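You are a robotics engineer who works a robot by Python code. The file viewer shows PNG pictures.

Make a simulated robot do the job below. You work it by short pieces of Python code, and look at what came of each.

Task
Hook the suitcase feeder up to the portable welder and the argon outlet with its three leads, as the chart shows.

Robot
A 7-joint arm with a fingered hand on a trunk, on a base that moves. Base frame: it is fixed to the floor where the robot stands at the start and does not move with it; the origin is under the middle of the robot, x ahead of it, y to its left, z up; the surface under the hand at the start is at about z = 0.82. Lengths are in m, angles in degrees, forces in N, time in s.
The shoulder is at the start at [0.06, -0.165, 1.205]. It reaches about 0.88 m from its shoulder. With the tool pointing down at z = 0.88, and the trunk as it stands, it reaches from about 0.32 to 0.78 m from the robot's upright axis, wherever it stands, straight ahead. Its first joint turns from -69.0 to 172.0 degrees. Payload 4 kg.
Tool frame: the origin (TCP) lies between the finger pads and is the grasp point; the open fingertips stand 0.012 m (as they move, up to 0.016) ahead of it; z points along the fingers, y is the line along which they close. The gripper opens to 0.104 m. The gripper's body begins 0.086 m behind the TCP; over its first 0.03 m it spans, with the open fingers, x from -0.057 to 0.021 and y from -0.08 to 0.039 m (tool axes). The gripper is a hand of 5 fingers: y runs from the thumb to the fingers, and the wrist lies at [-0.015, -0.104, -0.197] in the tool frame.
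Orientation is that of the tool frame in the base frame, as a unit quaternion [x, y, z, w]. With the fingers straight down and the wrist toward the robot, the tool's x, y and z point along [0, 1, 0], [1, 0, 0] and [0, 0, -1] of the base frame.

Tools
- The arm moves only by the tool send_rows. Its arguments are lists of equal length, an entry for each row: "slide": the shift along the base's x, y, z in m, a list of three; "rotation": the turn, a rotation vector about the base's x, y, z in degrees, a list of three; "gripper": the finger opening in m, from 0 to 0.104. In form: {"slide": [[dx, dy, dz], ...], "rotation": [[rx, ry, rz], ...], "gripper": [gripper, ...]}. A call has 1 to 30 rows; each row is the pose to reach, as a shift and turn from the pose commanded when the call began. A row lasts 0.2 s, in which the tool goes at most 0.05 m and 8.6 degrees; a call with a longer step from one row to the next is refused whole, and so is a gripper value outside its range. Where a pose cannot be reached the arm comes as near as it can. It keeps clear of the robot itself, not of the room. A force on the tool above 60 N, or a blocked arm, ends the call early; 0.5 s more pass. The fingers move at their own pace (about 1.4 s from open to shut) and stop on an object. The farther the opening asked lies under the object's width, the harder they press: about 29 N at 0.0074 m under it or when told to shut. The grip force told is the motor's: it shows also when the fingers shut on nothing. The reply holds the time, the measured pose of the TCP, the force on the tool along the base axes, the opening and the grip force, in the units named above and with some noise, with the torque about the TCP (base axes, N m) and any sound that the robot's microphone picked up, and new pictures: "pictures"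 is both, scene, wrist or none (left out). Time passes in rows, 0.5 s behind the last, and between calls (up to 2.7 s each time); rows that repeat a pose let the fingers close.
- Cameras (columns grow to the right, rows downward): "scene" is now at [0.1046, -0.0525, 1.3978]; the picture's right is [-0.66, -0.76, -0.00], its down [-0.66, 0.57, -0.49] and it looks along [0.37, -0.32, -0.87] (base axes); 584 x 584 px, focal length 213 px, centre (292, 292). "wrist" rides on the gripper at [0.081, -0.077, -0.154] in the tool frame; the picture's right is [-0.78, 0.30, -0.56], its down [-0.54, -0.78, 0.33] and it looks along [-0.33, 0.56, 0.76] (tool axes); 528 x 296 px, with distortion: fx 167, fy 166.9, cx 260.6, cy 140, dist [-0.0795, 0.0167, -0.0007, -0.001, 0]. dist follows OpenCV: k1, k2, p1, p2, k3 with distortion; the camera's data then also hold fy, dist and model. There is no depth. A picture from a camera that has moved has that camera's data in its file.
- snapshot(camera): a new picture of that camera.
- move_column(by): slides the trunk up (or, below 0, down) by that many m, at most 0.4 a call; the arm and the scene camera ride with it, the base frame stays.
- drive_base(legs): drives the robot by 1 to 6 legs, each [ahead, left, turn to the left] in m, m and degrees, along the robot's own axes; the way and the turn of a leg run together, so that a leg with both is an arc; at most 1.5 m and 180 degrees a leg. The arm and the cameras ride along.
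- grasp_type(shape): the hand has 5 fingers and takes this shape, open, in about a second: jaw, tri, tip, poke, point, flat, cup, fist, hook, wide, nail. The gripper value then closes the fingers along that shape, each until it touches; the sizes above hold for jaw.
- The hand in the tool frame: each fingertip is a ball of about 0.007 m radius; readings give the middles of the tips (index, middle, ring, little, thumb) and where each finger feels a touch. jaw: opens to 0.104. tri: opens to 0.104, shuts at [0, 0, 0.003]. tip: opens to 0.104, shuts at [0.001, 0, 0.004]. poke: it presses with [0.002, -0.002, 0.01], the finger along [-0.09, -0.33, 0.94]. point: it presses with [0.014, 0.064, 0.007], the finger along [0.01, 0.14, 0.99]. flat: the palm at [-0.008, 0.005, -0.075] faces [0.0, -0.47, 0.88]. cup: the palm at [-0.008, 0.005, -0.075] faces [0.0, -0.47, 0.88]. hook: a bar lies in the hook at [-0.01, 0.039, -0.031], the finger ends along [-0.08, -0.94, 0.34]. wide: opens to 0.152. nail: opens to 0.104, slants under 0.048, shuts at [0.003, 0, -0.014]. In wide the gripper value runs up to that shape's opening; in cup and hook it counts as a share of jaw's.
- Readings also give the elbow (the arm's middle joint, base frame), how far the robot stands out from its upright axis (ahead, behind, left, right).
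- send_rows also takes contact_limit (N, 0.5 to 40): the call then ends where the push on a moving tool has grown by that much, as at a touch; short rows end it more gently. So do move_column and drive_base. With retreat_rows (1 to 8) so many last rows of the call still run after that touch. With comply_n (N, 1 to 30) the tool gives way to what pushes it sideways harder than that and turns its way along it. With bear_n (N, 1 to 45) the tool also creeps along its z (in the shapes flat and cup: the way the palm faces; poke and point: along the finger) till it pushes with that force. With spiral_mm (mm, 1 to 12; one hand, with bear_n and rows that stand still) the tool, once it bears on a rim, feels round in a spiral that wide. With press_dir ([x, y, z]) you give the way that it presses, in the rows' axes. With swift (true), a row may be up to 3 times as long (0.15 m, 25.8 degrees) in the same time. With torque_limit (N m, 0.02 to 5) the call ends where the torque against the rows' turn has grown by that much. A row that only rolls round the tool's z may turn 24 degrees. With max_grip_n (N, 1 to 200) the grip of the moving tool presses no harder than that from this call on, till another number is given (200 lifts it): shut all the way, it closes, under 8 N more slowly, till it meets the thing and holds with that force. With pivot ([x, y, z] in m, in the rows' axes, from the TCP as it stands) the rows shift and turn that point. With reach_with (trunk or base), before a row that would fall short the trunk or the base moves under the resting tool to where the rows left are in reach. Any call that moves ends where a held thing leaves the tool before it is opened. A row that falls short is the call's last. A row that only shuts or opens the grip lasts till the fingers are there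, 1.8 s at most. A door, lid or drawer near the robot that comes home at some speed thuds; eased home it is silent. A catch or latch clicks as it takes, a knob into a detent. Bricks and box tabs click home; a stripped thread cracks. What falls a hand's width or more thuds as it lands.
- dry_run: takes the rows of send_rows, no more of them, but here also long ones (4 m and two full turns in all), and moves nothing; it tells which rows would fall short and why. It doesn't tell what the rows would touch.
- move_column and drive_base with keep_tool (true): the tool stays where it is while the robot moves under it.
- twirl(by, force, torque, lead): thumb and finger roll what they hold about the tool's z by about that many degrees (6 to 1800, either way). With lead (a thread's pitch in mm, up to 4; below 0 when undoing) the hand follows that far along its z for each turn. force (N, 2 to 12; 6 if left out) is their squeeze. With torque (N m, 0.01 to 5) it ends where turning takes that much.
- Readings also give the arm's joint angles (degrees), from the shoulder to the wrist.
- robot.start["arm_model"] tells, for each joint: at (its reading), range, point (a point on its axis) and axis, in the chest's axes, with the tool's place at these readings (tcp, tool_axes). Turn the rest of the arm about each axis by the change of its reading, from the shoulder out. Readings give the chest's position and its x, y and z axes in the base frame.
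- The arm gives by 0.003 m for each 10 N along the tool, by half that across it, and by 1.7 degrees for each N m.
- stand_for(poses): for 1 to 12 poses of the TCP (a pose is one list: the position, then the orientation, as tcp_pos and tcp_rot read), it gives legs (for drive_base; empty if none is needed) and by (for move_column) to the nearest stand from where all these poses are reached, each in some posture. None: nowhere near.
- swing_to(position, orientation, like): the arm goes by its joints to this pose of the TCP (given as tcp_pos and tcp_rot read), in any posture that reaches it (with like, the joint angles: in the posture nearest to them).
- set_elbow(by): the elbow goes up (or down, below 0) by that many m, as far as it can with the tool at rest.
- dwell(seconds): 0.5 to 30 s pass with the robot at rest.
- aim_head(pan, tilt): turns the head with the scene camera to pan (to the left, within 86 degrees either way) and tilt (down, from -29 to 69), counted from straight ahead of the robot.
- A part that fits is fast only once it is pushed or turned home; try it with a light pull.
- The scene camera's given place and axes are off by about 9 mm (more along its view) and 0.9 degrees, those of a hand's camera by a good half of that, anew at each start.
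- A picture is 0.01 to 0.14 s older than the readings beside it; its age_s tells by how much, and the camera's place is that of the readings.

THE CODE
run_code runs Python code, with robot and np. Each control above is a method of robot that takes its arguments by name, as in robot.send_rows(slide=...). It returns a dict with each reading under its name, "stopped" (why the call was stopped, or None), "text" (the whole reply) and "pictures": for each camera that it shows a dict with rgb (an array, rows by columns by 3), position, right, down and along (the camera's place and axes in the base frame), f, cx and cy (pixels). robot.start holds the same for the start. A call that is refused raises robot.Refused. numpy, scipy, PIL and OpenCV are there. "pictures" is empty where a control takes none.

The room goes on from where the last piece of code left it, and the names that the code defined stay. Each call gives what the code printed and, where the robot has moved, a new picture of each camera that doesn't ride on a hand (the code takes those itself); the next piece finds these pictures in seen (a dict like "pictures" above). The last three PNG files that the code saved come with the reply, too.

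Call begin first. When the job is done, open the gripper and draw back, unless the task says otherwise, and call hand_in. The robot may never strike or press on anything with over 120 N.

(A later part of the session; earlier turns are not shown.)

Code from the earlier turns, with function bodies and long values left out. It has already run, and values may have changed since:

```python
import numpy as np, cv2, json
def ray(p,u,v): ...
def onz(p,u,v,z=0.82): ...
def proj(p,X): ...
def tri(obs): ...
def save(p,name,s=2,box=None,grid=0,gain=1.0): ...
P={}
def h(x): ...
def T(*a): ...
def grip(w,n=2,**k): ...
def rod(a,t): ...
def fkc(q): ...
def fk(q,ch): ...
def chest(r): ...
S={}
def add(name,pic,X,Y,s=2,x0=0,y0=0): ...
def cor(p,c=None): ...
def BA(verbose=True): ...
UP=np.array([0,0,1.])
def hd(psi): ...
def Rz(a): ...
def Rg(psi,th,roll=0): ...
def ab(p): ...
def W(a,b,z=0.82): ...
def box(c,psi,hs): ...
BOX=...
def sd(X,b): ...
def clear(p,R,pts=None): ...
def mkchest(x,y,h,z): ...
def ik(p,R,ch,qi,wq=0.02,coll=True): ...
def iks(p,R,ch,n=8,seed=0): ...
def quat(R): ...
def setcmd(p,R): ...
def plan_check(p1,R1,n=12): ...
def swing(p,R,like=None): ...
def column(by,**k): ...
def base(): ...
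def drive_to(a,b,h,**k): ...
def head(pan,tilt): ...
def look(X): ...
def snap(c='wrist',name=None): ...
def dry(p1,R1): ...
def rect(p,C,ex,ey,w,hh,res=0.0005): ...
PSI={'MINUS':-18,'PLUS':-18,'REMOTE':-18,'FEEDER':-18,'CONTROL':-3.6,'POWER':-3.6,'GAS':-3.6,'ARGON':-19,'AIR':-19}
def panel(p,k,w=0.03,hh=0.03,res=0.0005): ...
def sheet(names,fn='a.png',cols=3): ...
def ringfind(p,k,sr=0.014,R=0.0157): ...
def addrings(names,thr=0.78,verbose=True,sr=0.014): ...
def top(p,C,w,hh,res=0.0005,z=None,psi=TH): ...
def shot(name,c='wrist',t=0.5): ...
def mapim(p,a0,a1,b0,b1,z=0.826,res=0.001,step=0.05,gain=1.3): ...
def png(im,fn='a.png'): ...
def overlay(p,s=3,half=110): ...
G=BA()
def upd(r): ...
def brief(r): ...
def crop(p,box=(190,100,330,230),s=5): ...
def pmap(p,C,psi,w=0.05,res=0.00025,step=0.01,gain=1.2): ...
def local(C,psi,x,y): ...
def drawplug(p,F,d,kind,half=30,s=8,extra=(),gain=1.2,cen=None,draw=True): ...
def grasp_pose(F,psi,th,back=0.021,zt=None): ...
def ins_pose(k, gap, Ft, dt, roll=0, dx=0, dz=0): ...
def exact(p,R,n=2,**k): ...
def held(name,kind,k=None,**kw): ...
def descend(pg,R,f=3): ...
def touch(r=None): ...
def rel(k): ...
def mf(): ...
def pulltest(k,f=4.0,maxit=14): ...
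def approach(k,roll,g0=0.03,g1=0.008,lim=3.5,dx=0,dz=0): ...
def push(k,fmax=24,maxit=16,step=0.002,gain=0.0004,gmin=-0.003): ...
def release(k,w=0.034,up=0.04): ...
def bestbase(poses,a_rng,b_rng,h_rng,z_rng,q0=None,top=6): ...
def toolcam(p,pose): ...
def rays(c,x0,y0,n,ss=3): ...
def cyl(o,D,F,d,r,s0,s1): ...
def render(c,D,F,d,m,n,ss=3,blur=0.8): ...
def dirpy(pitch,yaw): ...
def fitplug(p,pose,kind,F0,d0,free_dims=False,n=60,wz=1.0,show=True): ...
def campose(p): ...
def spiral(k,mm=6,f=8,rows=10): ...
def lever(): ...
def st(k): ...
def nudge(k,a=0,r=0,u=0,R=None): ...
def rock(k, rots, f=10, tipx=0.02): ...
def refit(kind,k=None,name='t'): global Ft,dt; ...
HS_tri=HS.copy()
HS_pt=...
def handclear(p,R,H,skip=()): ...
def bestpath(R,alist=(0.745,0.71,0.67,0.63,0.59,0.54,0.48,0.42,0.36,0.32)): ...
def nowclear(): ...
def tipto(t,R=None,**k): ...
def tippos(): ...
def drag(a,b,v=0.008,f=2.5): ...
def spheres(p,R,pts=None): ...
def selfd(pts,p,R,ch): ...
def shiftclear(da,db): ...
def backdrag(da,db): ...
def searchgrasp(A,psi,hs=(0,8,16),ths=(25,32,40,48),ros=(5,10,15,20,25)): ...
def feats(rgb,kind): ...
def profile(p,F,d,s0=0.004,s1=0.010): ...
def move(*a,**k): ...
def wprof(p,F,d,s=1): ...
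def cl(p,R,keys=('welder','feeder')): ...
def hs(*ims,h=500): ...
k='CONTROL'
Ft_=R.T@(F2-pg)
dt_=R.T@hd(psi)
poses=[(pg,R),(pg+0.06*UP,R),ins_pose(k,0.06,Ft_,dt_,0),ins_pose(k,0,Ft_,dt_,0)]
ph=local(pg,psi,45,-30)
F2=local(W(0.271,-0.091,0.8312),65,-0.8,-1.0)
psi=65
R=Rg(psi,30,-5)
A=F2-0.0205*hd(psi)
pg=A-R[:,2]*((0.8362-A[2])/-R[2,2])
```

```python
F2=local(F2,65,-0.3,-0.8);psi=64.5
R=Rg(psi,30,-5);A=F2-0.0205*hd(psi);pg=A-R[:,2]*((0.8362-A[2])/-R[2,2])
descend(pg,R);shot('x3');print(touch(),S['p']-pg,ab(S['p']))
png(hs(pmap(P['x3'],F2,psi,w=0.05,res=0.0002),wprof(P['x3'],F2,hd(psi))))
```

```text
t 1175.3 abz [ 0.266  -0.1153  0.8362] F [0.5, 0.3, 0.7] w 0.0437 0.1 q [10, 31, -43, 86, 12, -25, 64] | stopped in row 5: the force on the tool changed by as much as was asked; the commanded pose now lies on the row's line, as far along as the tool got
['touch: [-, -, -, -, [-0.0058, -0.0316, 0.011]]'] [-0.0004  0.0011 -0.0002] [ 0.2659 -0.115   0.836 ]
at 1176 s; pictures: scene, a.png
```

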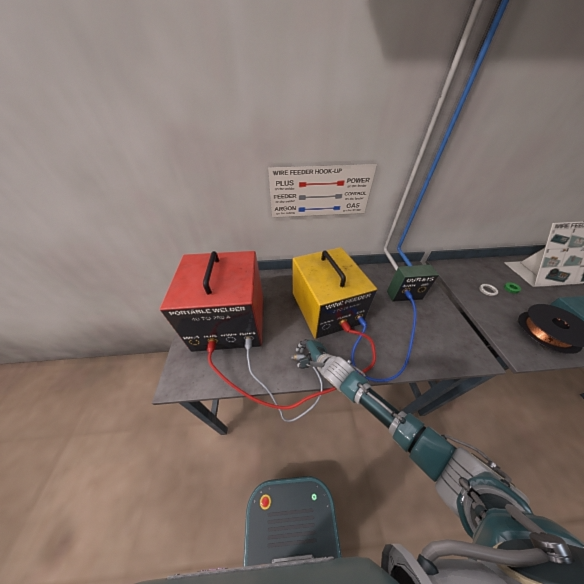

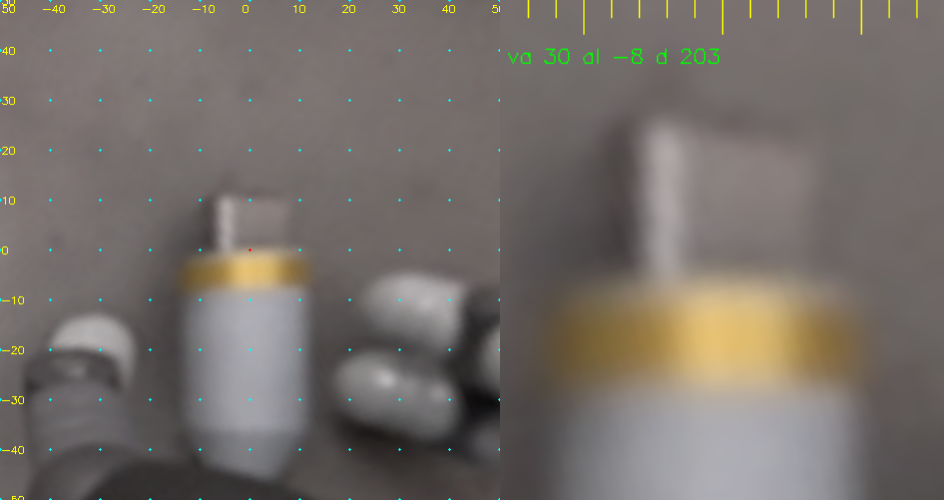

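```python
F2=local(F2,psi,-0.8,0)
pre=wprof(P['x3'],F2,hd(psi))
move(w=0.028,hold=2,max_grip_n=20)
move(w=0.008,hold=4,max_grip_n=20)
shot('x4');post=wprof(P['x4'],F2,hd(psi))
Ft=S['R'].T@(F2-S['p']);dt=S['R'].T@hd(psi);F0=Ft.copy();F0[1]=-0.0013;d0=dt.copy();print(Ft,dt)
move(S['p']+0.012*UP,v=0.003,hold=2)
upd(robot.dwell(seconds=1.5))
im=refit('grey',name='x5');print(S['r']['width'],S['r']['grasp_force'],touch())
png(hs(pre,post,profile(P['x5'],Ft,dt)));png(hs(crop(P['x5']),im),'b.png')
```

```text
t 1177.5 abz [ 0.2659 -0.1149  0.836 ] F [-1.2, -0.4, 1.4] w 0.0274 0.0 q [10, 31, -43, 86, 12, -25, 64] | mean force: [-0.04, 0.06, 0.65] ; touch: [-, -, -, -, [-0.0061, -0.0252, 0.0122]]
t 1179.3 abz [ 0.266  -0.1152  0.8359] F [-0.6, -0.1, 0.2] w 0.0163 14.0 q [10, 31, -43, 86, 12, -25, 64] | mean force: [0.13, -0.24, 0.97] ; touch: [[0.0075, 0.0108, 0.0057], [-0.0086, 0.0114, 0.0038], -, -, [0.0005, -0.0109, 0.0027]]
[ 0.0173 -0.      0.0156] [0.8659 0.0028 0.5001]
t 1181.3 abz [ 0.2664 -0.1148  0.8449] F [0.2, -0.4, -0.3] w 0.0163 13.4 q [10, 32, -42, 88, 12, -27, 64] | mean force: [-0.05, -0.13, -0.75] ; touch: [[0.0082, 0.0096, 0.0048], [-0.0081, 0.0114, 0.0032], -, -, [-0.0008, -0.011, 0.0031]]
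x [-2.2  0.2  0.3  3.4 -1.4] cost 9.7 F [ 0.0149 -0.0016  0.0157] d [ 0.8342 -0.0252  0.5508] tip [ 0.0249 -0.0019  0.0223]
0.0167 13.9 ['touch: [[0.0084, 0.0096, 0.0047], [-0.0083, 0.0112, 0.0032], -, -, [0.0005, -0.0117, 0.0029]]']
view angle toward thumb 24.4 along -9.3
at 1183 s; pictures: scene, a.png, b.png
```

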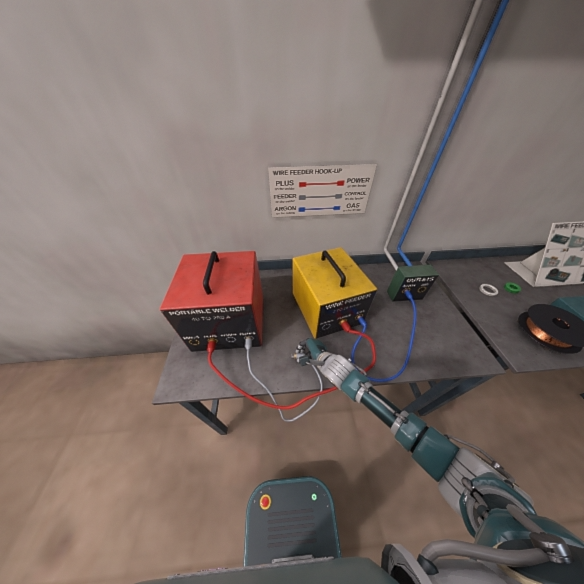

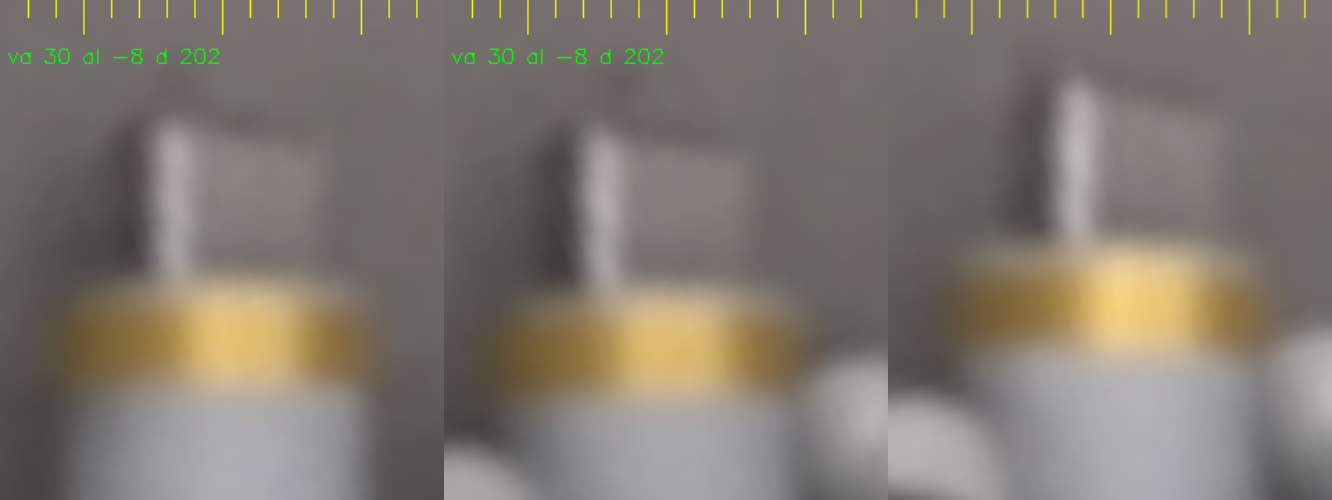

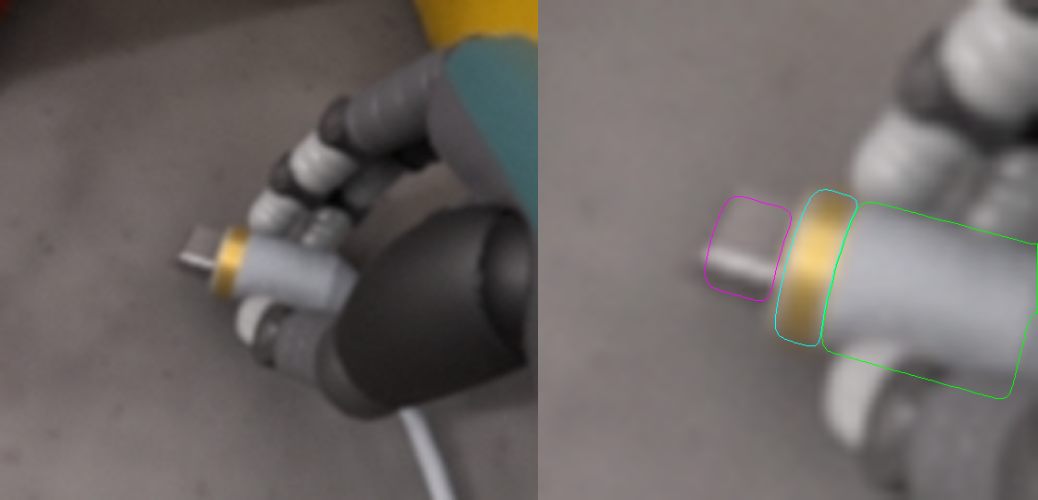

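```python
k='CONTROL'
F0=Ft.copy();d0=dirpy(np.degrees(np.arctan2(dt[2],dt[0]))-1.0,-0.7)
move(S['p']+0.035*UP,v=0.006,contact_limit=5,quiet=True)
p,R=ins_pose(k,0.055,Ft,d0,-13)
pm=W(0.255,-0.17,0.90)
print(plan_check(pm,R))
move(pm,R,v=0.006,va=2.5,contact_limit=5,minclear=0.02);print(touch(),nowclear())
shot('x6')
move(p,R,v=0.006,contact_limit=5,minclear=0.02);print(touch(),nowclear())
im=refit('grey',k,name='x7')
png(hs(im,profile(P['x7'],Ft,dt),profile(P['x6'],Ft,dt)));save(P['x7'],'b.png',s=2)
```

```text
((0.054, 'feeder', 10, np.float64(0.25)), np.float64(0.0), array([ -4.,  -3., -22.,  94., -60., -71., 115.]))
t 1191.3 abz [ 0.2555 -0.1698  0.9004] F [0.1, 0.4, -0.8] w 0.0162 13.3 q [5, 12, -40, 94, -46, -86, 125] | touch: [[0.0074, 0.0105, 0.0057], [-0.0091, 0.0115, 0.0029], -, -, [-0.0002, -0.0113, 0.0027]]
['touch: [[0.0074, 0.0105, 0.0057], [-0.0091, 0.0115, 0.0029], -, -, [-0.0002, -0.0113, 0.0027]]'] ('hand', (0.084, 'feeder'), 'arm', (0.174, 'table'), 'elbow', array([-0.1433, -0.2702,  1.0534]))
t 1195.3 abz [ 0.2834 -0.2447  0.9   ] F [-0.6, 0.3, -0.5] w 0.0163 13.4 q [6, 19, -34, 93, -40, -79, 123] | touch: [[0.008, 0.01, 0.0053], [-0.0082, 0.0112, 0.0028], -, -, [0.0005, -0.0114, 0.0026]]
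['touch: [[0.008, 0.01, 0.0053], [-0.0082, 0.0112, 0.0028], -, -, [0.0005, -0.0114, 0.0026]]'] ('hand', (0.077, 'feeder'), 'arm', (0.168, 'table'), 'elbow', array([-0.1398, -0.3107,  1.0607]))
x [ 0.1 -0.4 -0.   2.4 -1.4] cost 9.9 F [ 0.0145 -0.0022  0.0163] d [ 0.8208 -0.024   0.5707] tip [ 0.0244 -0.0024  0.0231]
gap 54.7 right 0.7 up -1.6 yaw 0.2 pitch -2.6 | Fn 0.3 Fr 0.7 Fu -0.7 (array([204.9394, 155.6264]), 0.9284682273864746, np.float64(0.00011429648101330195), np.float64(-0.0012431255728006414))
view angle toward thumb 24.3 along -10.6
view angle toward thumb 24.3 along -10.6
at 1196 s; pictures: scene, a.png, b.png
```

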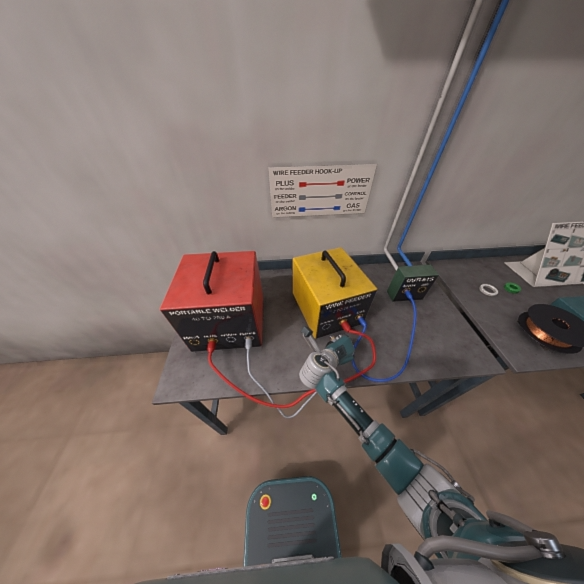

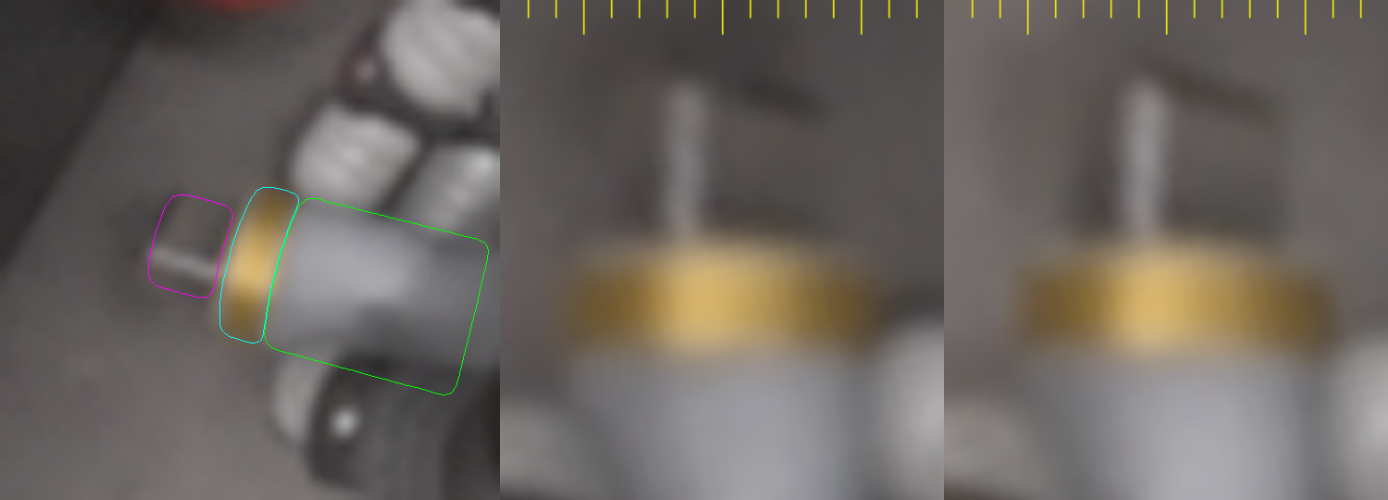

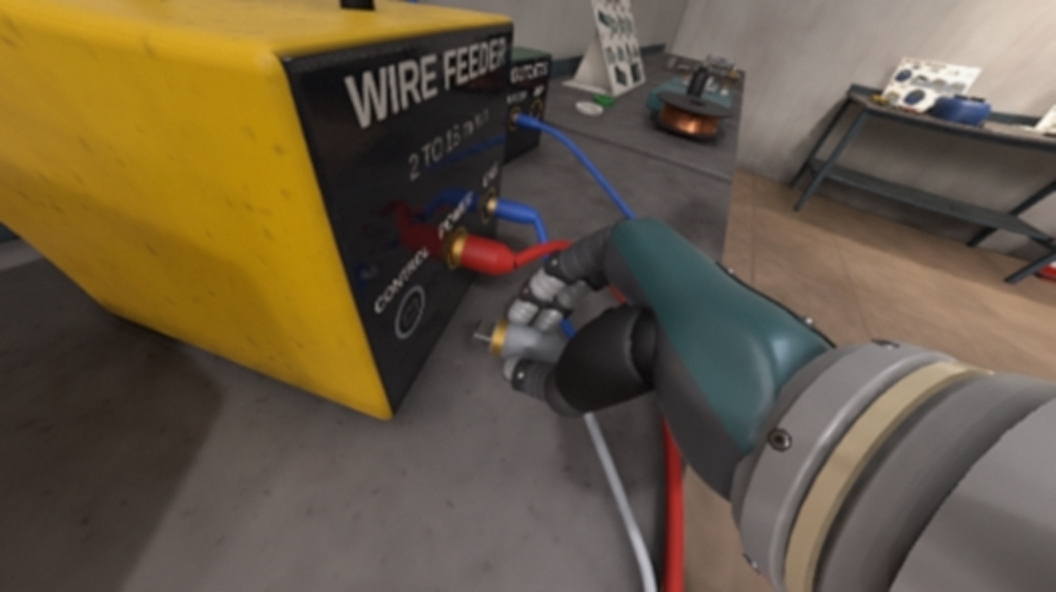

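```python
dd=dirpy(34.0,-1.2)
p,R=ins_pose(k,0.03,Ft,dd,-14);move(p,R,v=0.004,contact_limit=4,quiet=True);exact(p,R)
im=refit('grey',k,name='x8')
p,R=ins_pose(k,0.017,Ft,dd,-14);move(p,R,v=0.003,contact_limit=4,quiet=True);exact(p,R)
im2=refit('grey',k,name='x9');print(nowclear(),touch())
png(hs(im,im2,profile(P['x9'],Ft,dt)));png(held('x9','grey',k,half=45,s=8),'b.png')
```

```text
x [-0.2 -0.6  0.1  3.1 -0.5] cost 10.0 F [ 0.0142 -0.0021  0.0164] d [ 0.8138 -0.0083  0.5811] tip [ 0.0239 -0.0022  0.0234]
gap 30.2 right -0.7 up -1.1 yaw -1.0 pitch -1.3 | Fn 0.7 Fr -0.0 Fu -0.7 (array([223.7624, 161.7816]), 0.8639259934425354, np.float64(0.0005441646799445171), np.float64(-0.0020413051918149044))
x [-0.1 -0.7 -0.2  2.9 -0.6] cost 11.9 F [ 0.0143 -0.0022  0.0162] d [ 0.8153 -0.0106  0.5789] tip [ 0.0241 -0.0023  0.0232]
gap 18.2 right -0.5 up 0.3 yaw -0.8 pitch -1.4 | Fn 0.1 Fr 0.2 Fu -1.2 (array([232.5416, 164.1043]), 0.7394161224365234, np.float64(-0.0029173607006669003), np.float64(0.0018485275208949999))
('hand', (0.041, 'feeder'), 'arm', (0.162, 'table'), 'elbow', array([-0.1121, -0.2917,  1.0641])) ['touch: [[0.0072, 0.0103, 0.0058], [-0.0088, 0.0101, 0.0029], -, -, [-0.0014, -0.011, 0.0027]]']
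view angle toward thumb 24.2 along -11.3
at 1203 s; pictures: scene, a.png, b.png
```

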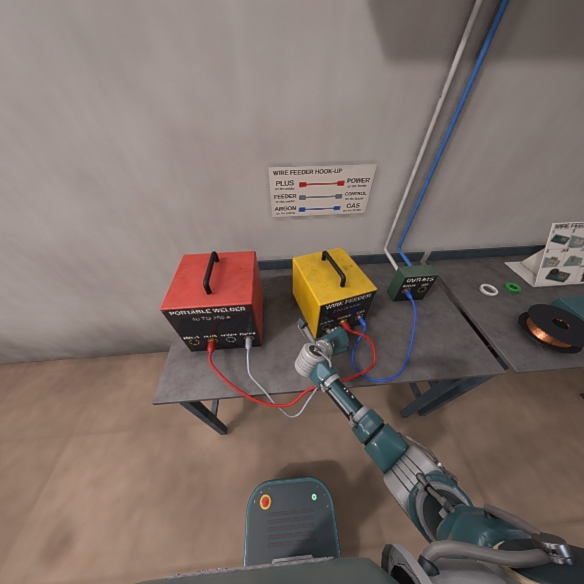

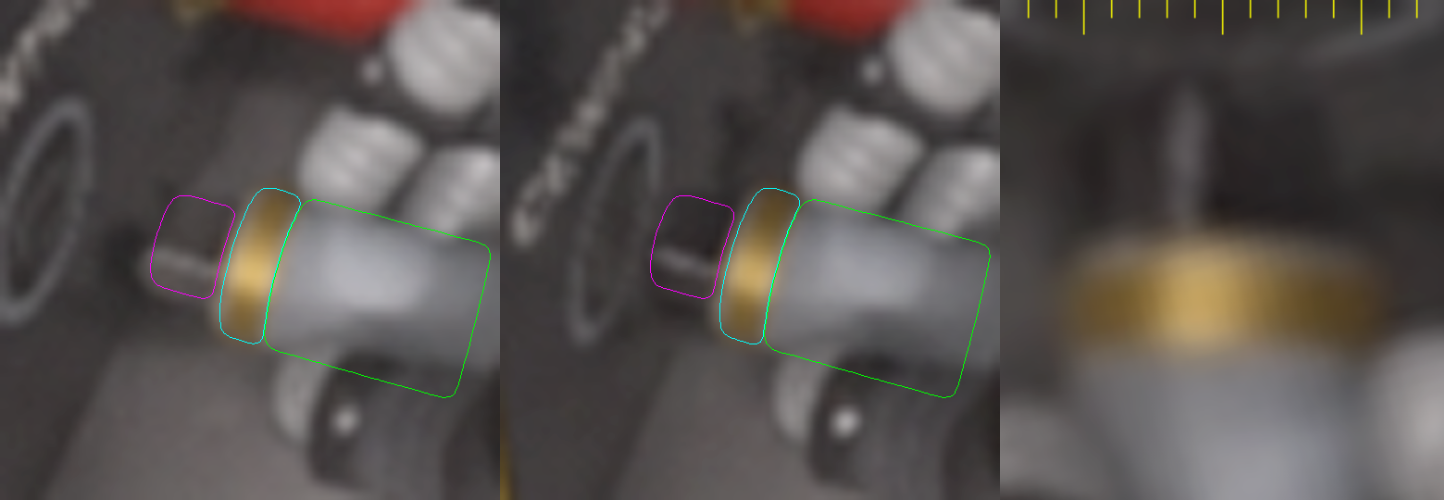

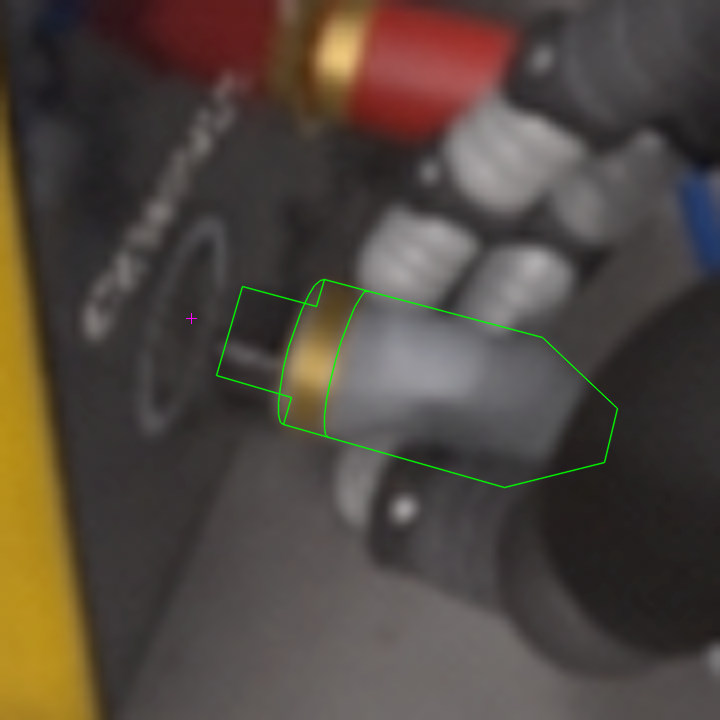

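```python
G[k]=G[k]-0.0007*hd(PSI[k]-90)-0.0005*UP
Ft=np.array([0.0143,-0.0021,0.0163]);dt=dirpy(34.7,-0.8)
p,R=ins_pose(k,0.016,Ft,dt,-14);exact(p,R,n=3);print(rel(k))
p,R=ins_pose(k,0.004,Ft,dt,-14)
move(p,R,v=0.0012,contact_limit=3.5);print(rel(k),mf(),touch())
im=refit('grey',k,name='x10');png(hs(held('x10','grey',k,half=35,s=10),im))
```

```text
gap 14.9 right -0.6 up -1.5 yaw 0.1 pitch 0.2 | Fn -0.7 Fr 0.1 Fu -0.3
t 1206.7 abz [ 0.3271 -0.2318  0.8998] F [-1.3, 1.1, 0.7] w 0.015 20.1 q [12, 15, -35, 84, -42, -76, 126] | touch: [[0.0071, 0.009, 0.0053], [-0.0094, 0.0105, 0.0036], -, -, [-0.0009, -0.0112, 0.0023]] ; stopped in row 8: the force on the tool changed by as much as was asked; the commanded pose now lies on the row's line, as far along as the tool got
gap 9.1 right 0.8 up -0.8 yaw 0.1 pitch 0.1 | Fn -1.4 Fr -1.0 Fu 0.7 [-1.9   0.35  0.25] ['touch: [[0.0069, 0.0087, 0.0049], [-0.0074, 0.0103, 0.0025], -, -, [-0.0012, -0.0112, 0.0027]]']
x [-0.1 -0.9 -0.  -0.1 -2.9] cost 14.2 F [ 0.0147 -0.0032  0.0156] d [ 0.8435 -0.05    0.5348] tip [ 0.0249 -0.0038  0.022 ]
gap 9.3 right -0.7 up -0.4 yaw 2.7 pitch 1.9 | Fn -2.3 Fr -1.1 Fu 1.5 None
at 1208 s; pictures: scene, a.png
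```

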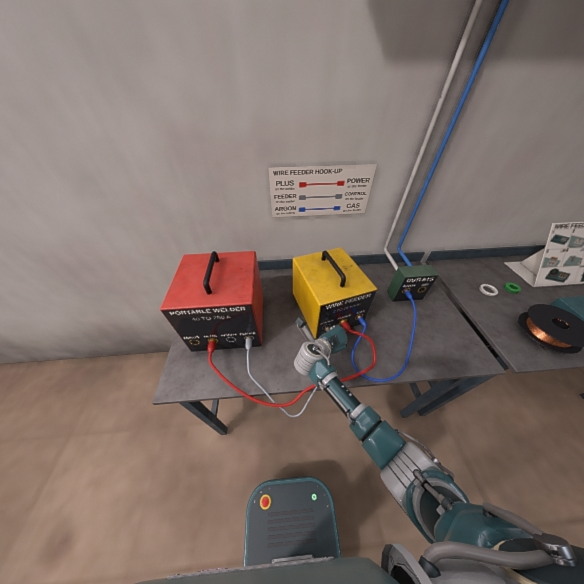

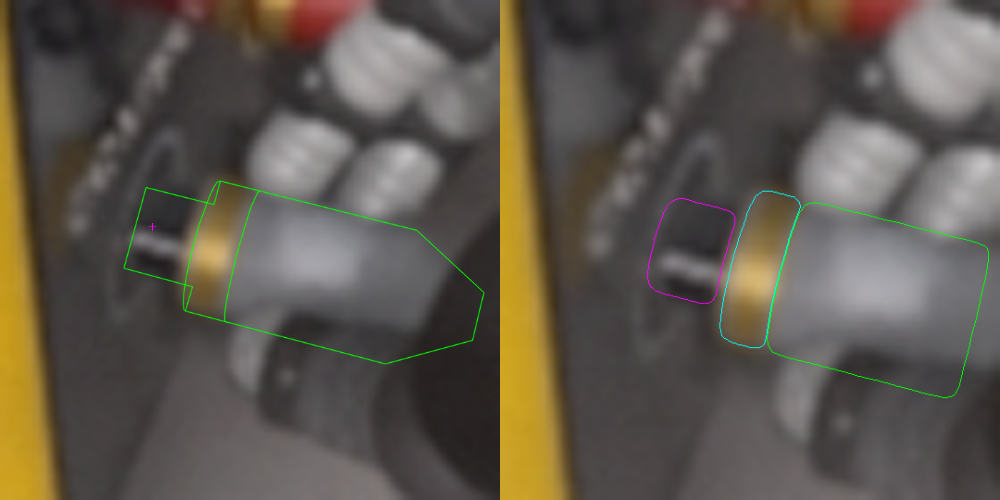

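```python
push(k,fmax=8,step=0.0015,maxit=7)
im2=refit('grey',k,name='x11');print(S['r']['grasp_force'],S['r']['width'])
png(hs(held('x11','grey',k,half=35,s=10),im2))
```

```text
gap 8.4 right -0.7 up -0.1 yaw 2.7 pitch 1.8  [-3.9 -1.6  0.7] w 0.0149 []
   gap 8.2 right -0.7 up -0.5 yaw 2.5 pitch 1.4  [-5.  -1.3  0.2] w 0.0149 []
   gap 5.2 right -0.7 up 1.4 yaw 2.6 pitch 1.5  [-4.3 -0.1  0. ] w 0.015 []
   gap 4.7 right -1.0 up 1.1 yaw 2.6 pitch 1.5  [-6.7 -1.   0.3] w 0.0149 []
   gap 5.2 right -1.2 up 0.2 yaw 2.6 pitch 1.5  [-7.9 -1.3  0.7] w 0.0148 []
   gap 4.8 right -1.5 up 0.3 yaw 2.4 pitch 1.4  [-9.1 -0.3  0.8] w 0.0148 []
['touch: [[0.007, 0.009, 0.0049], [-0.0098, 0.0103, 0.0033], -, -, [-0.0008, -0.0112, 0.0031]]']
x [-1.5 -1.   0.2  3.1 -1.3] cost 27.1 F [ 0.0131 -0.0027  0.0158] d [ 0.8139 -0.0235  0.5805] tip [ 0.0229 -0.003   0.0228]
gap 6.0 right -1.0 up -0.6 yaw 0.2 pitch -1.2 | Fn -8.6 Fr 0.4 Fu 1.1 None
19.9 0.0148
at 1216 s; pictures: scene, a.png
```

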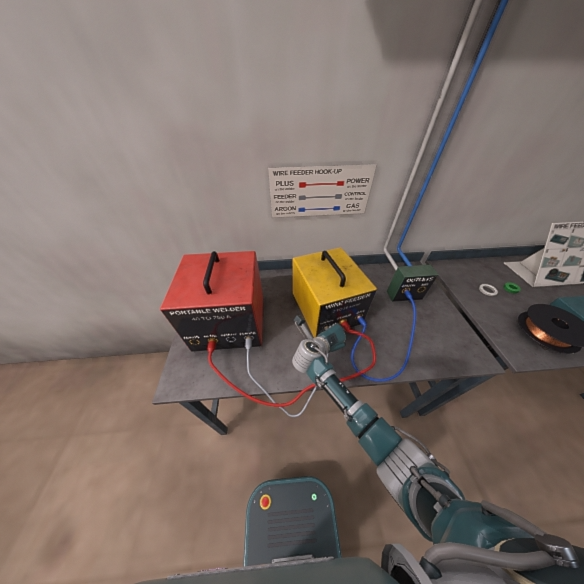

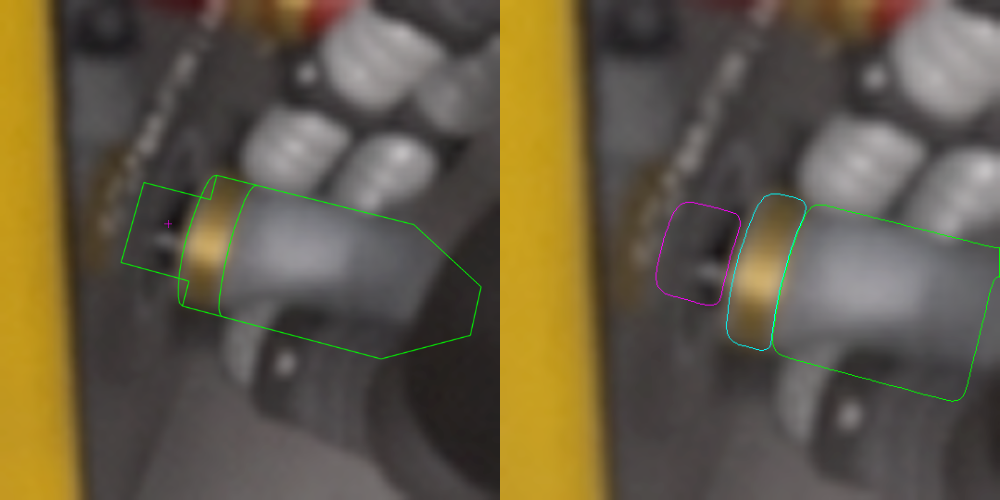

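```python
move(hold=2,max_grip_n=27)
push(k,fmax=22,step=0.0018,maxit=10,gmin=-0.003)
shot('x12');print(S['r']['grasp_force'],S['r']['width'],nowclear())
png(held('x12','grey',k,half=45,s=8),'b.png')
```

```text
t 1216.5 abz [ 0.3311 -0.2276  0.9006] F [-9.4, 0.3, 1.4] w 0.0144 27.0 q [13, 14, -35, 83, -42, -76, 126] | mean force: [-8.93, 0.99, 0.5] ; touch: [[0.0071, 0.0103, 0.0048], [-0.009, 0.0108, 0.0037], -, -, [-0.0014, -0.0098, 0.0029]]
   gap 5.3 right -2.1 up -0.3 yaw -0.0 pitch -1.2  [-10.9   0.9   0.5] w 0.0137 []
   gap 4.2 right 0.4 up 0.6 yaw 0.2 pitch -1.5  [-13.8  -0.    0.3] w 0.0143 []
   gap 3.7 right 0.6 up 0.8 yaw -0.0 pitch -1.6  [-16.3  -0.2  -0. ] w 0.0143 []
   gap -1.2 right -0.4 up 1.3 yaw 0.1 pitch -1.2  [-12.3  -0.1   1.1] w 0.0144 ['heard: snap']
['touch: [[0.0081, 0.0095, 0.0052], [-0.0092, 0.0123, 0.0034], -, -, [-0.0031, -0.0102, 0.0023]]']
23.1 0.0138 ('hand', (0.021, 'feeder'), 'arm', (0.152, 'feeder'), 'elbow', array([-0.0885, -0.2832,  1.0661]))
at 1222 s; pictures: scene, b.png
```

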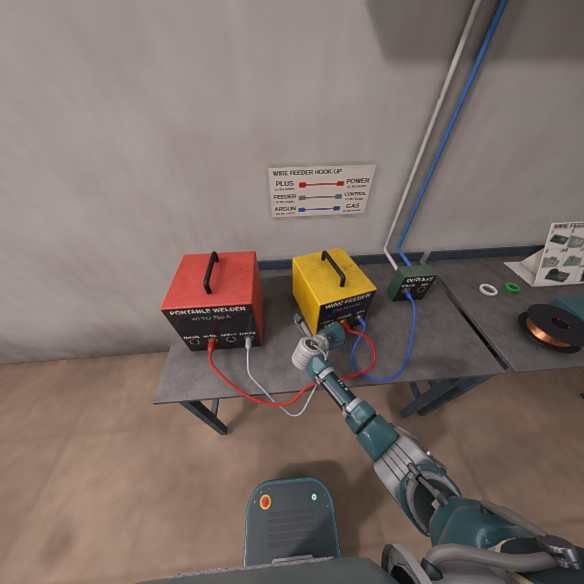

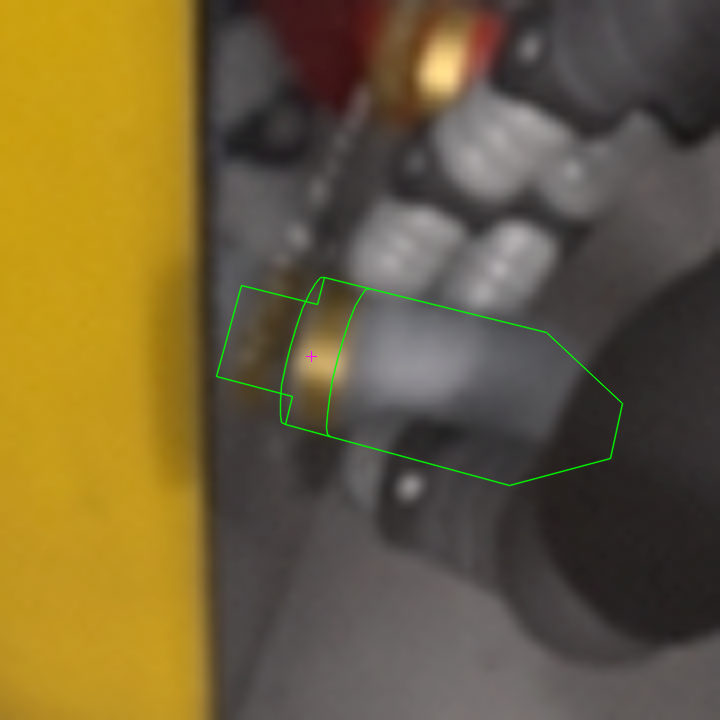

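```python
pulltest(k,f=3.5)
release(k,w=0.032)
print(nowclear(),touch())
move(S['p']-0.02*hd(PSI[k])+0.02*UP,v=0.01,contact_limit=5)
shot('x13');save(P['x13'],'a.png',s=2)
```

```text
gap -1.4 right -0.4 up 1.2 yaw 0.1 pitch -1.1 | Fn -11.7 Fr 0.6 Fu 0.3 [-11.7   0.1   1.2]
   gap -1.1 right -0.8 up 1.2 yaw 0.1 pitch -1.2 | Fn -8.5 Fr 1.2 Fu 0.4 [-8.9  0.8  0.6]
   gap -1.3 right -0.5 up 0.5 yaw 0.4 pitch -1.1 | Fn -6.3 Fr -1.3 Fu 0.1 [-6.3 -0.2 -0.1]
   gap -0.9 right -0.7 up 0.7 yaw 0.6 pitch -1.1 | Fn -2.1 Fr -2.0 Fu -3.7 [-2.4 -0.8 -2.8]
   gap -1.0 right -0.7 up 0.7 yaw 0.5 pitch -0.9 | Fn -1.7 Fr 0.0 Fu -1.9 [-1.6 -0.4 -2.5]
   gap 0.4 right -0.3 up -0.2 yaw 0.5 pitch -0.9 | Fn 2.0 Fr 1.6 Fu -2.1 [ 2.1  1.1 -1.3]
   gap 0.8 right -0.3 up -0.4 yaw 0.8 pitch -0.9 | Fn 5.1 Fr 0.1 Fu -1.9 [ 4.7  1.1 -0.9]
gap 0.8 right -0.0 up -0.5 yaw 0.5 pitch -1.2 | Fn 0.1 Fr 0.3 Fu -1.0
t 1232.7 abz [ 0.3359 -0.2265  0.9029] F [0.2, 0.0, 0.7] w 0.0326 0.1 q [14, 14, -35, 83, -42, -76, 125] | mean force: [-0.17, -0.35, -0.17]
t 1235.0 abz [ 0.301  -0.2281  0.9328] F [-0.2, 0.7, 0.1] w 0.0326 0.1 q [9, 17, -34, 95, -41, -82, 121] | 
('hand', (0.057, 'feeder'), 'arm', (0.188, 'feeder'), 'elbow', array([-0.1227, -0.3012,  1.0648])) []
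t 1236.5 abz [ 0.281  -0.2337  0.9537] F [0.1, -0.4, -0.8] w 0.0326 0.2 q [6, 19, -34, 102, -41, -84, 119] |
at 1237 s; pictures: scene, a.png
```

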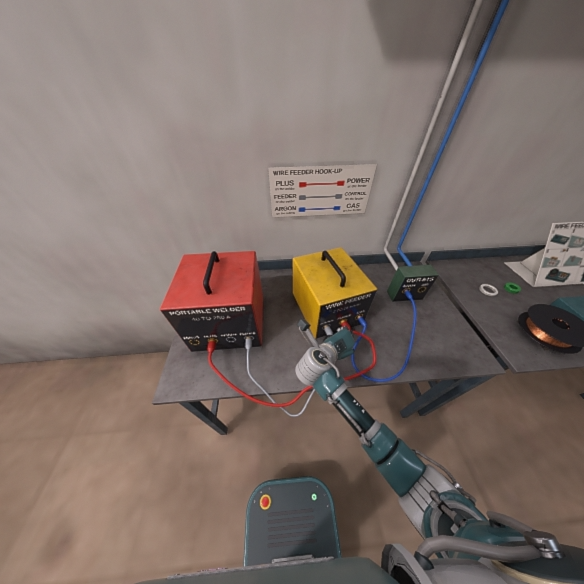

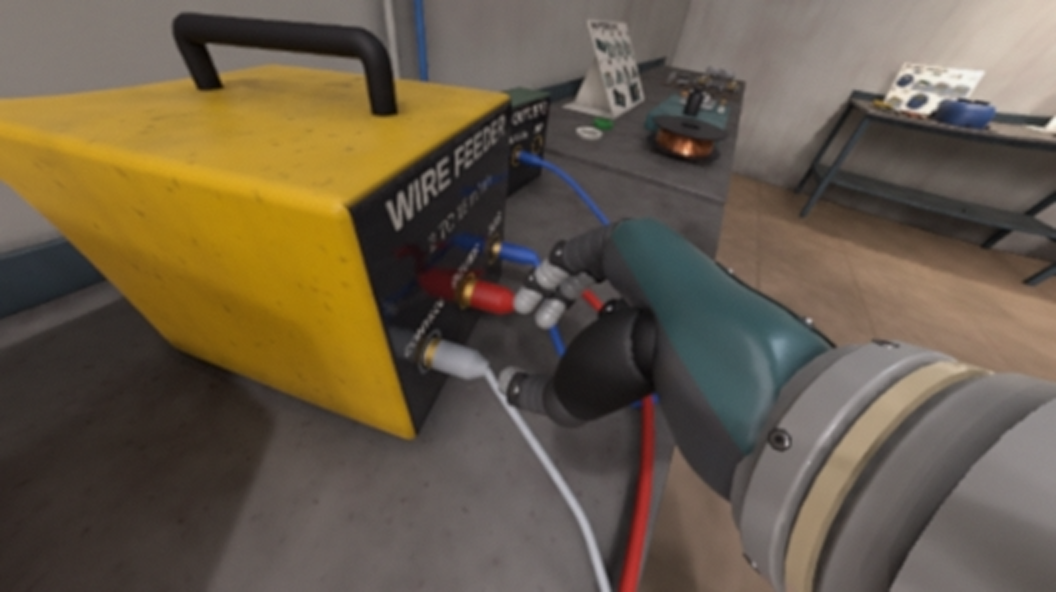

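```python
def flushview(name,k,kind):
    im=pmap(P[name],G[k],PSI[k],w=0.03,res=0.00015)
    n=im.shape[0]//2;cv2.line(im,(0,n),(60,n),(0,255,0),1);cv2.line(im,(2*n-60,n),(2*n,n),(0,255,0),1)
    cv2.putText(im,k,(30,40),0,0.7,(0,255,0),1)
    return im
ims=[]
for k_,kind in [('CONTROL','grey'),('POWER','red'),('GAS','blue')]:
    n=hd(PSI[k_]);R=Rg(PSI[k_],15,0);p=G[k_]-0.055*n+0.06*hd(PSI[k_]-90);p[2]=0.965
    if k_=='CONTROL': move(S['p']+0.015*UP,v=0.01,contact_limit=5,quiet=True)
    print(k_,plan_check(p,R))
    move(p,R,v=0.012,contact_limit=5,minclear=0.02,quiet=True);shot('f'+k_);ims.append(flushview('f'+k_,k_,kind))
png(np.hstack(ims));save(P['fPOWER'],'b.png',s=2);print(nowclear())
```

```text
CONTROL ((0.045, 'feeder', 10, np.float64(1.0)), np.float64(0.0), array([ 19.,  21., -21.,  95., -12., -94.,  96.]))
POWER ((0.043, 'feeder', 10, np.float64(0.08)), np.float64(0.0), array([ 20.,  26., -16.,  89.,  -7., -87.,  91.]))
GAS ((0.046, 'feeder', 10, np.float64(0.08)), np.float64(0.0), array([ 23.,  30., -13.,  81.,  -2., -80.,  87.]))
('hand', (0.051, 'feeder'), 'arm', (0.144, 'feeder'), 'elbow', array([-0.0544, -0.3794,  1.119 ]))
at 1250 s; pictures: scene, a.png, b.png
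```

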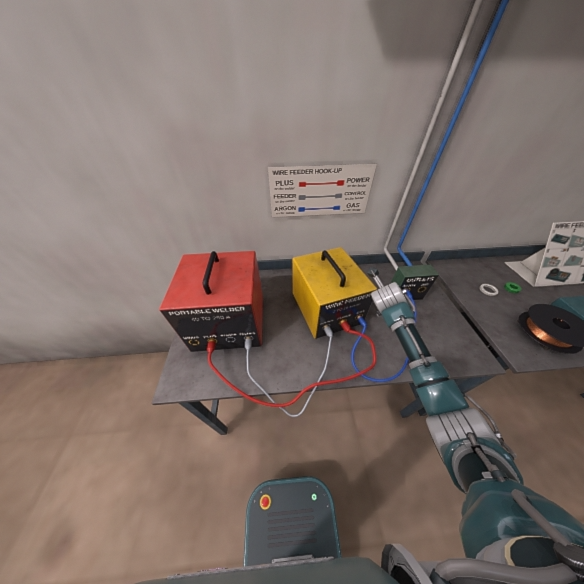

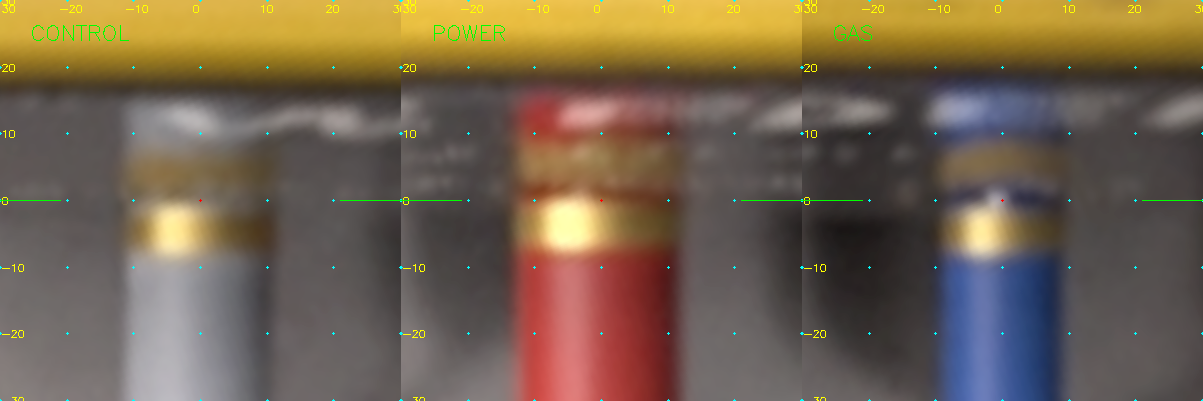

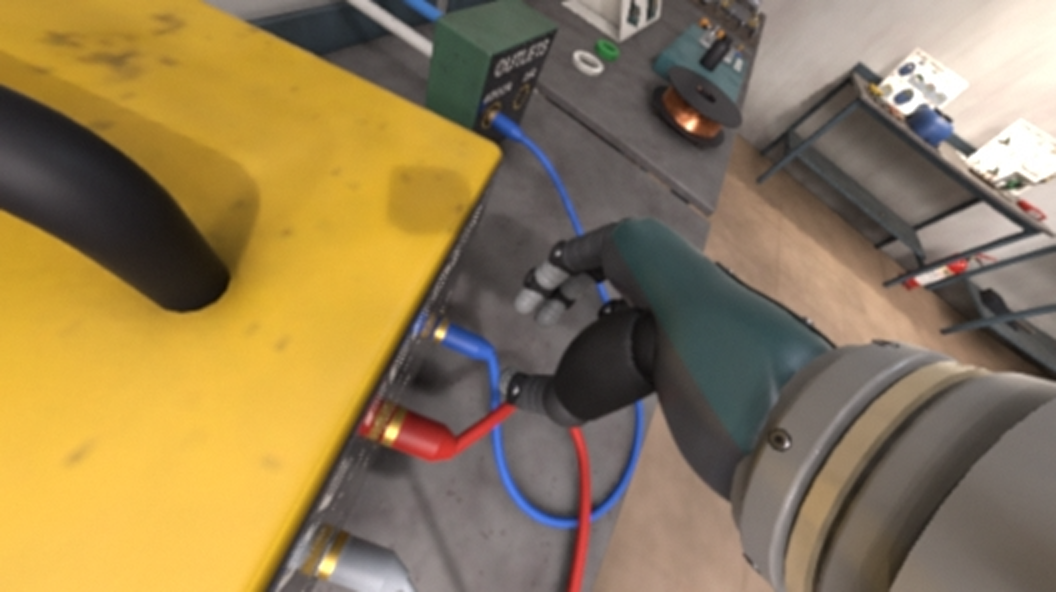

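```python
k_='ARGON';print(PSI[k_],ab(G[k_]),G[k_][2],BOX['outlet'])
n=hd(PSI[k_]);R=Rg(PSI[k_],15,0);p=G[k_]-0.055*n+0.05*hd(PSI[k_]-90);p[2]=0.965
pm=W(0.33,-0.56,0.975)
print(plan_check(pm,R),cl(p,R,('feeder','outlet','pipes','fhandle')))
```

```text
-18.6 [ 0.5219 -0.6106  0.8945] 0.8945154197922216 (array([ 0.318, -0.791,  0.9  ]), array([[ 0.9455,  0.3256,  0.    ],
       [-0.3256,  0.9455, -0.    ],
       [-0.    ,  0.    ,  1.    ]]), array([0.034, 0.073, 0.08 ]))
((0.055, 'feeder', 9, np.float64(0.08)), np.float64(0.0), array([ 25.,  36.,  -5.,  72.,  -1., -79.,  90.])) ([('feeder', 0.14, 0.147), ('outlet', 0.051, 0.243), ('pipes', 0.11, 0.301), ('fhandle', 0.222, 0.21)], array([ 64.,  30., -11.,   7., -12., -43.,  85.]), np.float64(0.0629))
at 1250 s; pictures: none, as the robot has not moved
```

```python
move(W(0.25,-0.40,1.0),Rg(-12,15,0),v=0.015,contact_limit=6,minclear=0.02,quiet=True)
drive_to(-0.18,-0.33,base()[2]);print(nowclear())
print(plan_check(p,R))
move(p+0.02*UP,R,v=0.015,contact_limit=5,minclear=0.02,quiet=True);move(p,R,v=0.01,contact_limit=5,quiet=True);print(nowclear())
shot('fARGON');png(hs(flushview('fARGON','ARGON','blue'),flushview('fGAS','GAS','blue')));save(P['fARGON'],'b.png',s=2)
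```

```text
t 1257.5 abz [ 0.3234 -0.6856  0.9996] F [-0.2, 0.7, 0.2] w 0.0326 0.0 q [8, 31, -9, 108, -6, -100, 95] | 
base [-0.176  -0.3355] -18.3
('hand', (0.194, 'outlet'), 'arm', (0.259, 'table'), 'elbow', array([-0.0489, -0.673 ,  1.0969]))
((0.051, 'outlet', 10, np.float64(1.0)), np.float64(0.0), array([ 33.,   9.,  -3.,  68., -28., -86.,  92.]))
('hand', (0.051, 'outlet'), 'arm', (0.15, 'feeder'), 'elbow', array([ 0.0799, -0.5975,  1.1256]))
at 1266 s; pictures: scene, a.png, b.png
```

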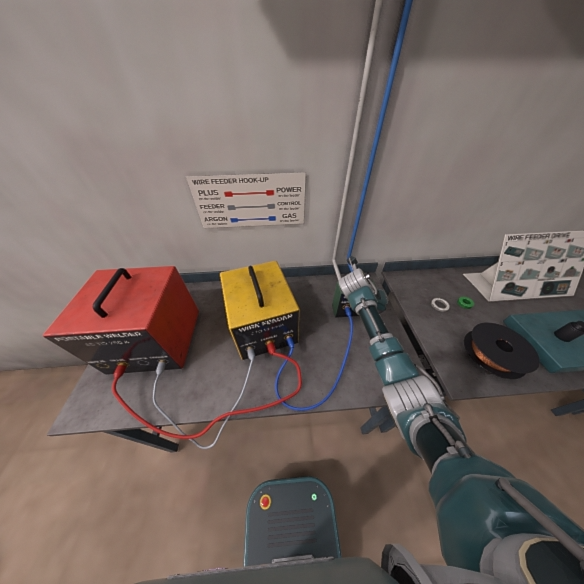

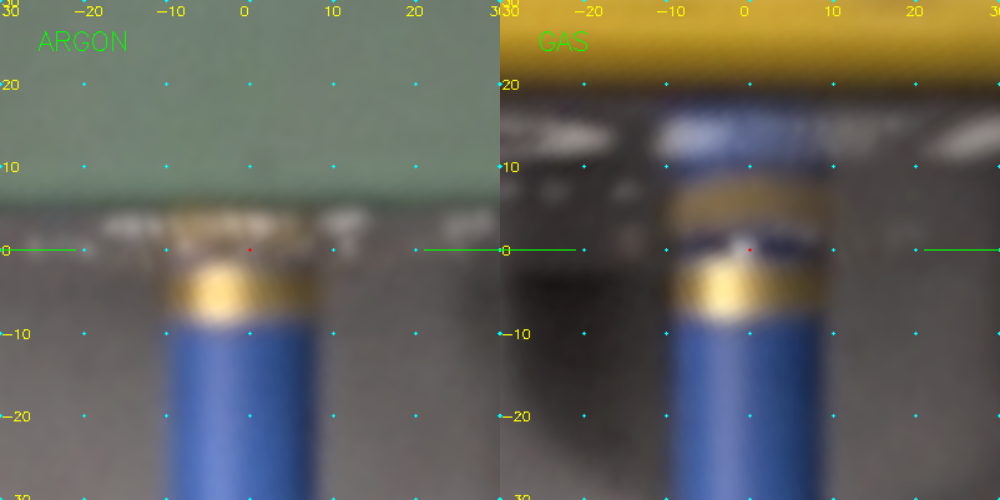

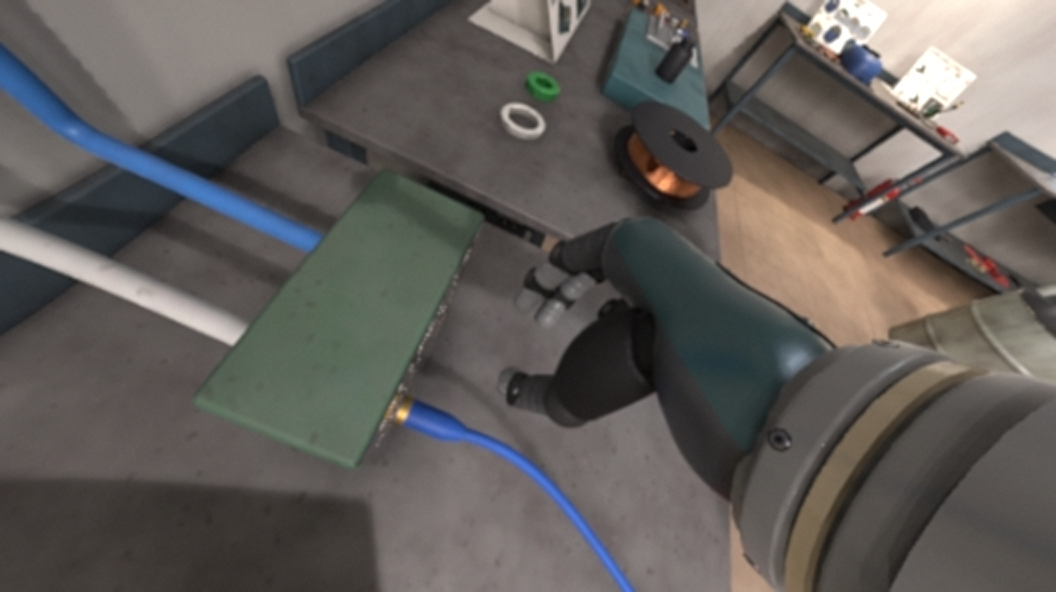

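```python
def gapview(k_,n_=5,gap=0.06,z=0.965,right=0.06,th=15):
    n=hd(PSI[k_]);rt=hd(PSI[k_]-90);R=Rg(PSI[k_],th,0);p=G[k_]-gap*n+right*rt;p[2]=z
    move(p,R,v=0.012,contact_limit=5,minclear=0.015,quiet=True)
    acc=[]
    for i in range(n_):
        move(p+rt*0.002*(i-n_//2)+UP*0.0015*(i%2),R,quiet=True);shot('gv')
        im=top(P['gv'],G[k_],0.03,0.03,0.0001,psi=PSI[k_]).astype(np.float32)
        if acc:
            (dx,dy),_=cv2.phaseCorrelate(acc[0][200:500,150:450,0],im[200:500,150:450,0],cv2.createHanningWindow((300,300),cv2.CV_32F)) if False else ((0,0),0)
            m=cv2.matchTemplate(im[190:460,130:470],acc[0][220:430,160:440],cv2.TM_CCOEFF_NORMED);i_,j_=np.unravel_index(m.argmax(),m.shape)
            im=np.roll(im,(30-i_,30-j_),(0,1))
        acc.append(im)
    im=np.mean(acc,0);y=(im[:,240:360,0]-im[:,240:360,2]).mean(1) if k_ not in('PLUS','POWER') else (im[:,240:360,1]-im[:,240:360,2]).mean(1)
    out=(255*(im/255.)**(1/1.3)).astype(np.uint8)
    for t in range(-12,13,2): cv2.line(out,(0,300-t*10),(20 if t%10 else 40,300-t*10),(0,255,0),1)
    cv2.polylines(out,[np.c_[500+y*0.8,np.arange(len(y))].astype(np.int32)],False,(0,255,255),1)
    cv2.putText(out,k_,(50,40),0,0.8,(0,255,0),1)
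    return out,y
move(W(0.36,-0.55,0.985),Rg(-10,15,0),v=0.015,contact_limit=5,minclear=0.02,quiet=True)
move(W(0.32,-0.45,0.98),Rg(-5,15,0),v=0.015,contact_limit=5,minclear=0.02,quiet=True)
GV={}
for k_ in ('GAS','POWER','CONTROL'): GV[k_]=gapview(k_);print(nowclear())
png(hs(*[GV[k_][0] for k_ in ('CONTROL','POWER','GAS')]))
```

```text
('hand', (0.053, 'feeder'), 'arm', (0.14, 'feeder'), 'elbow', array([ 0.0099, -0.5338,  1.0714]))
('hand', (0.05, 'feeder'), 'arm', (0.138, 'feeder'), 'elbow', array([ 0.01  , -0.4928,  1.068 ]))
('hand', (0.049, 'feeder'), 'arm', (0.135, 'feeder'), 'elbow', array([ 0.0391, -0.4678,  1.0825]))
at 1303 s; pictures: scene, a.png
```

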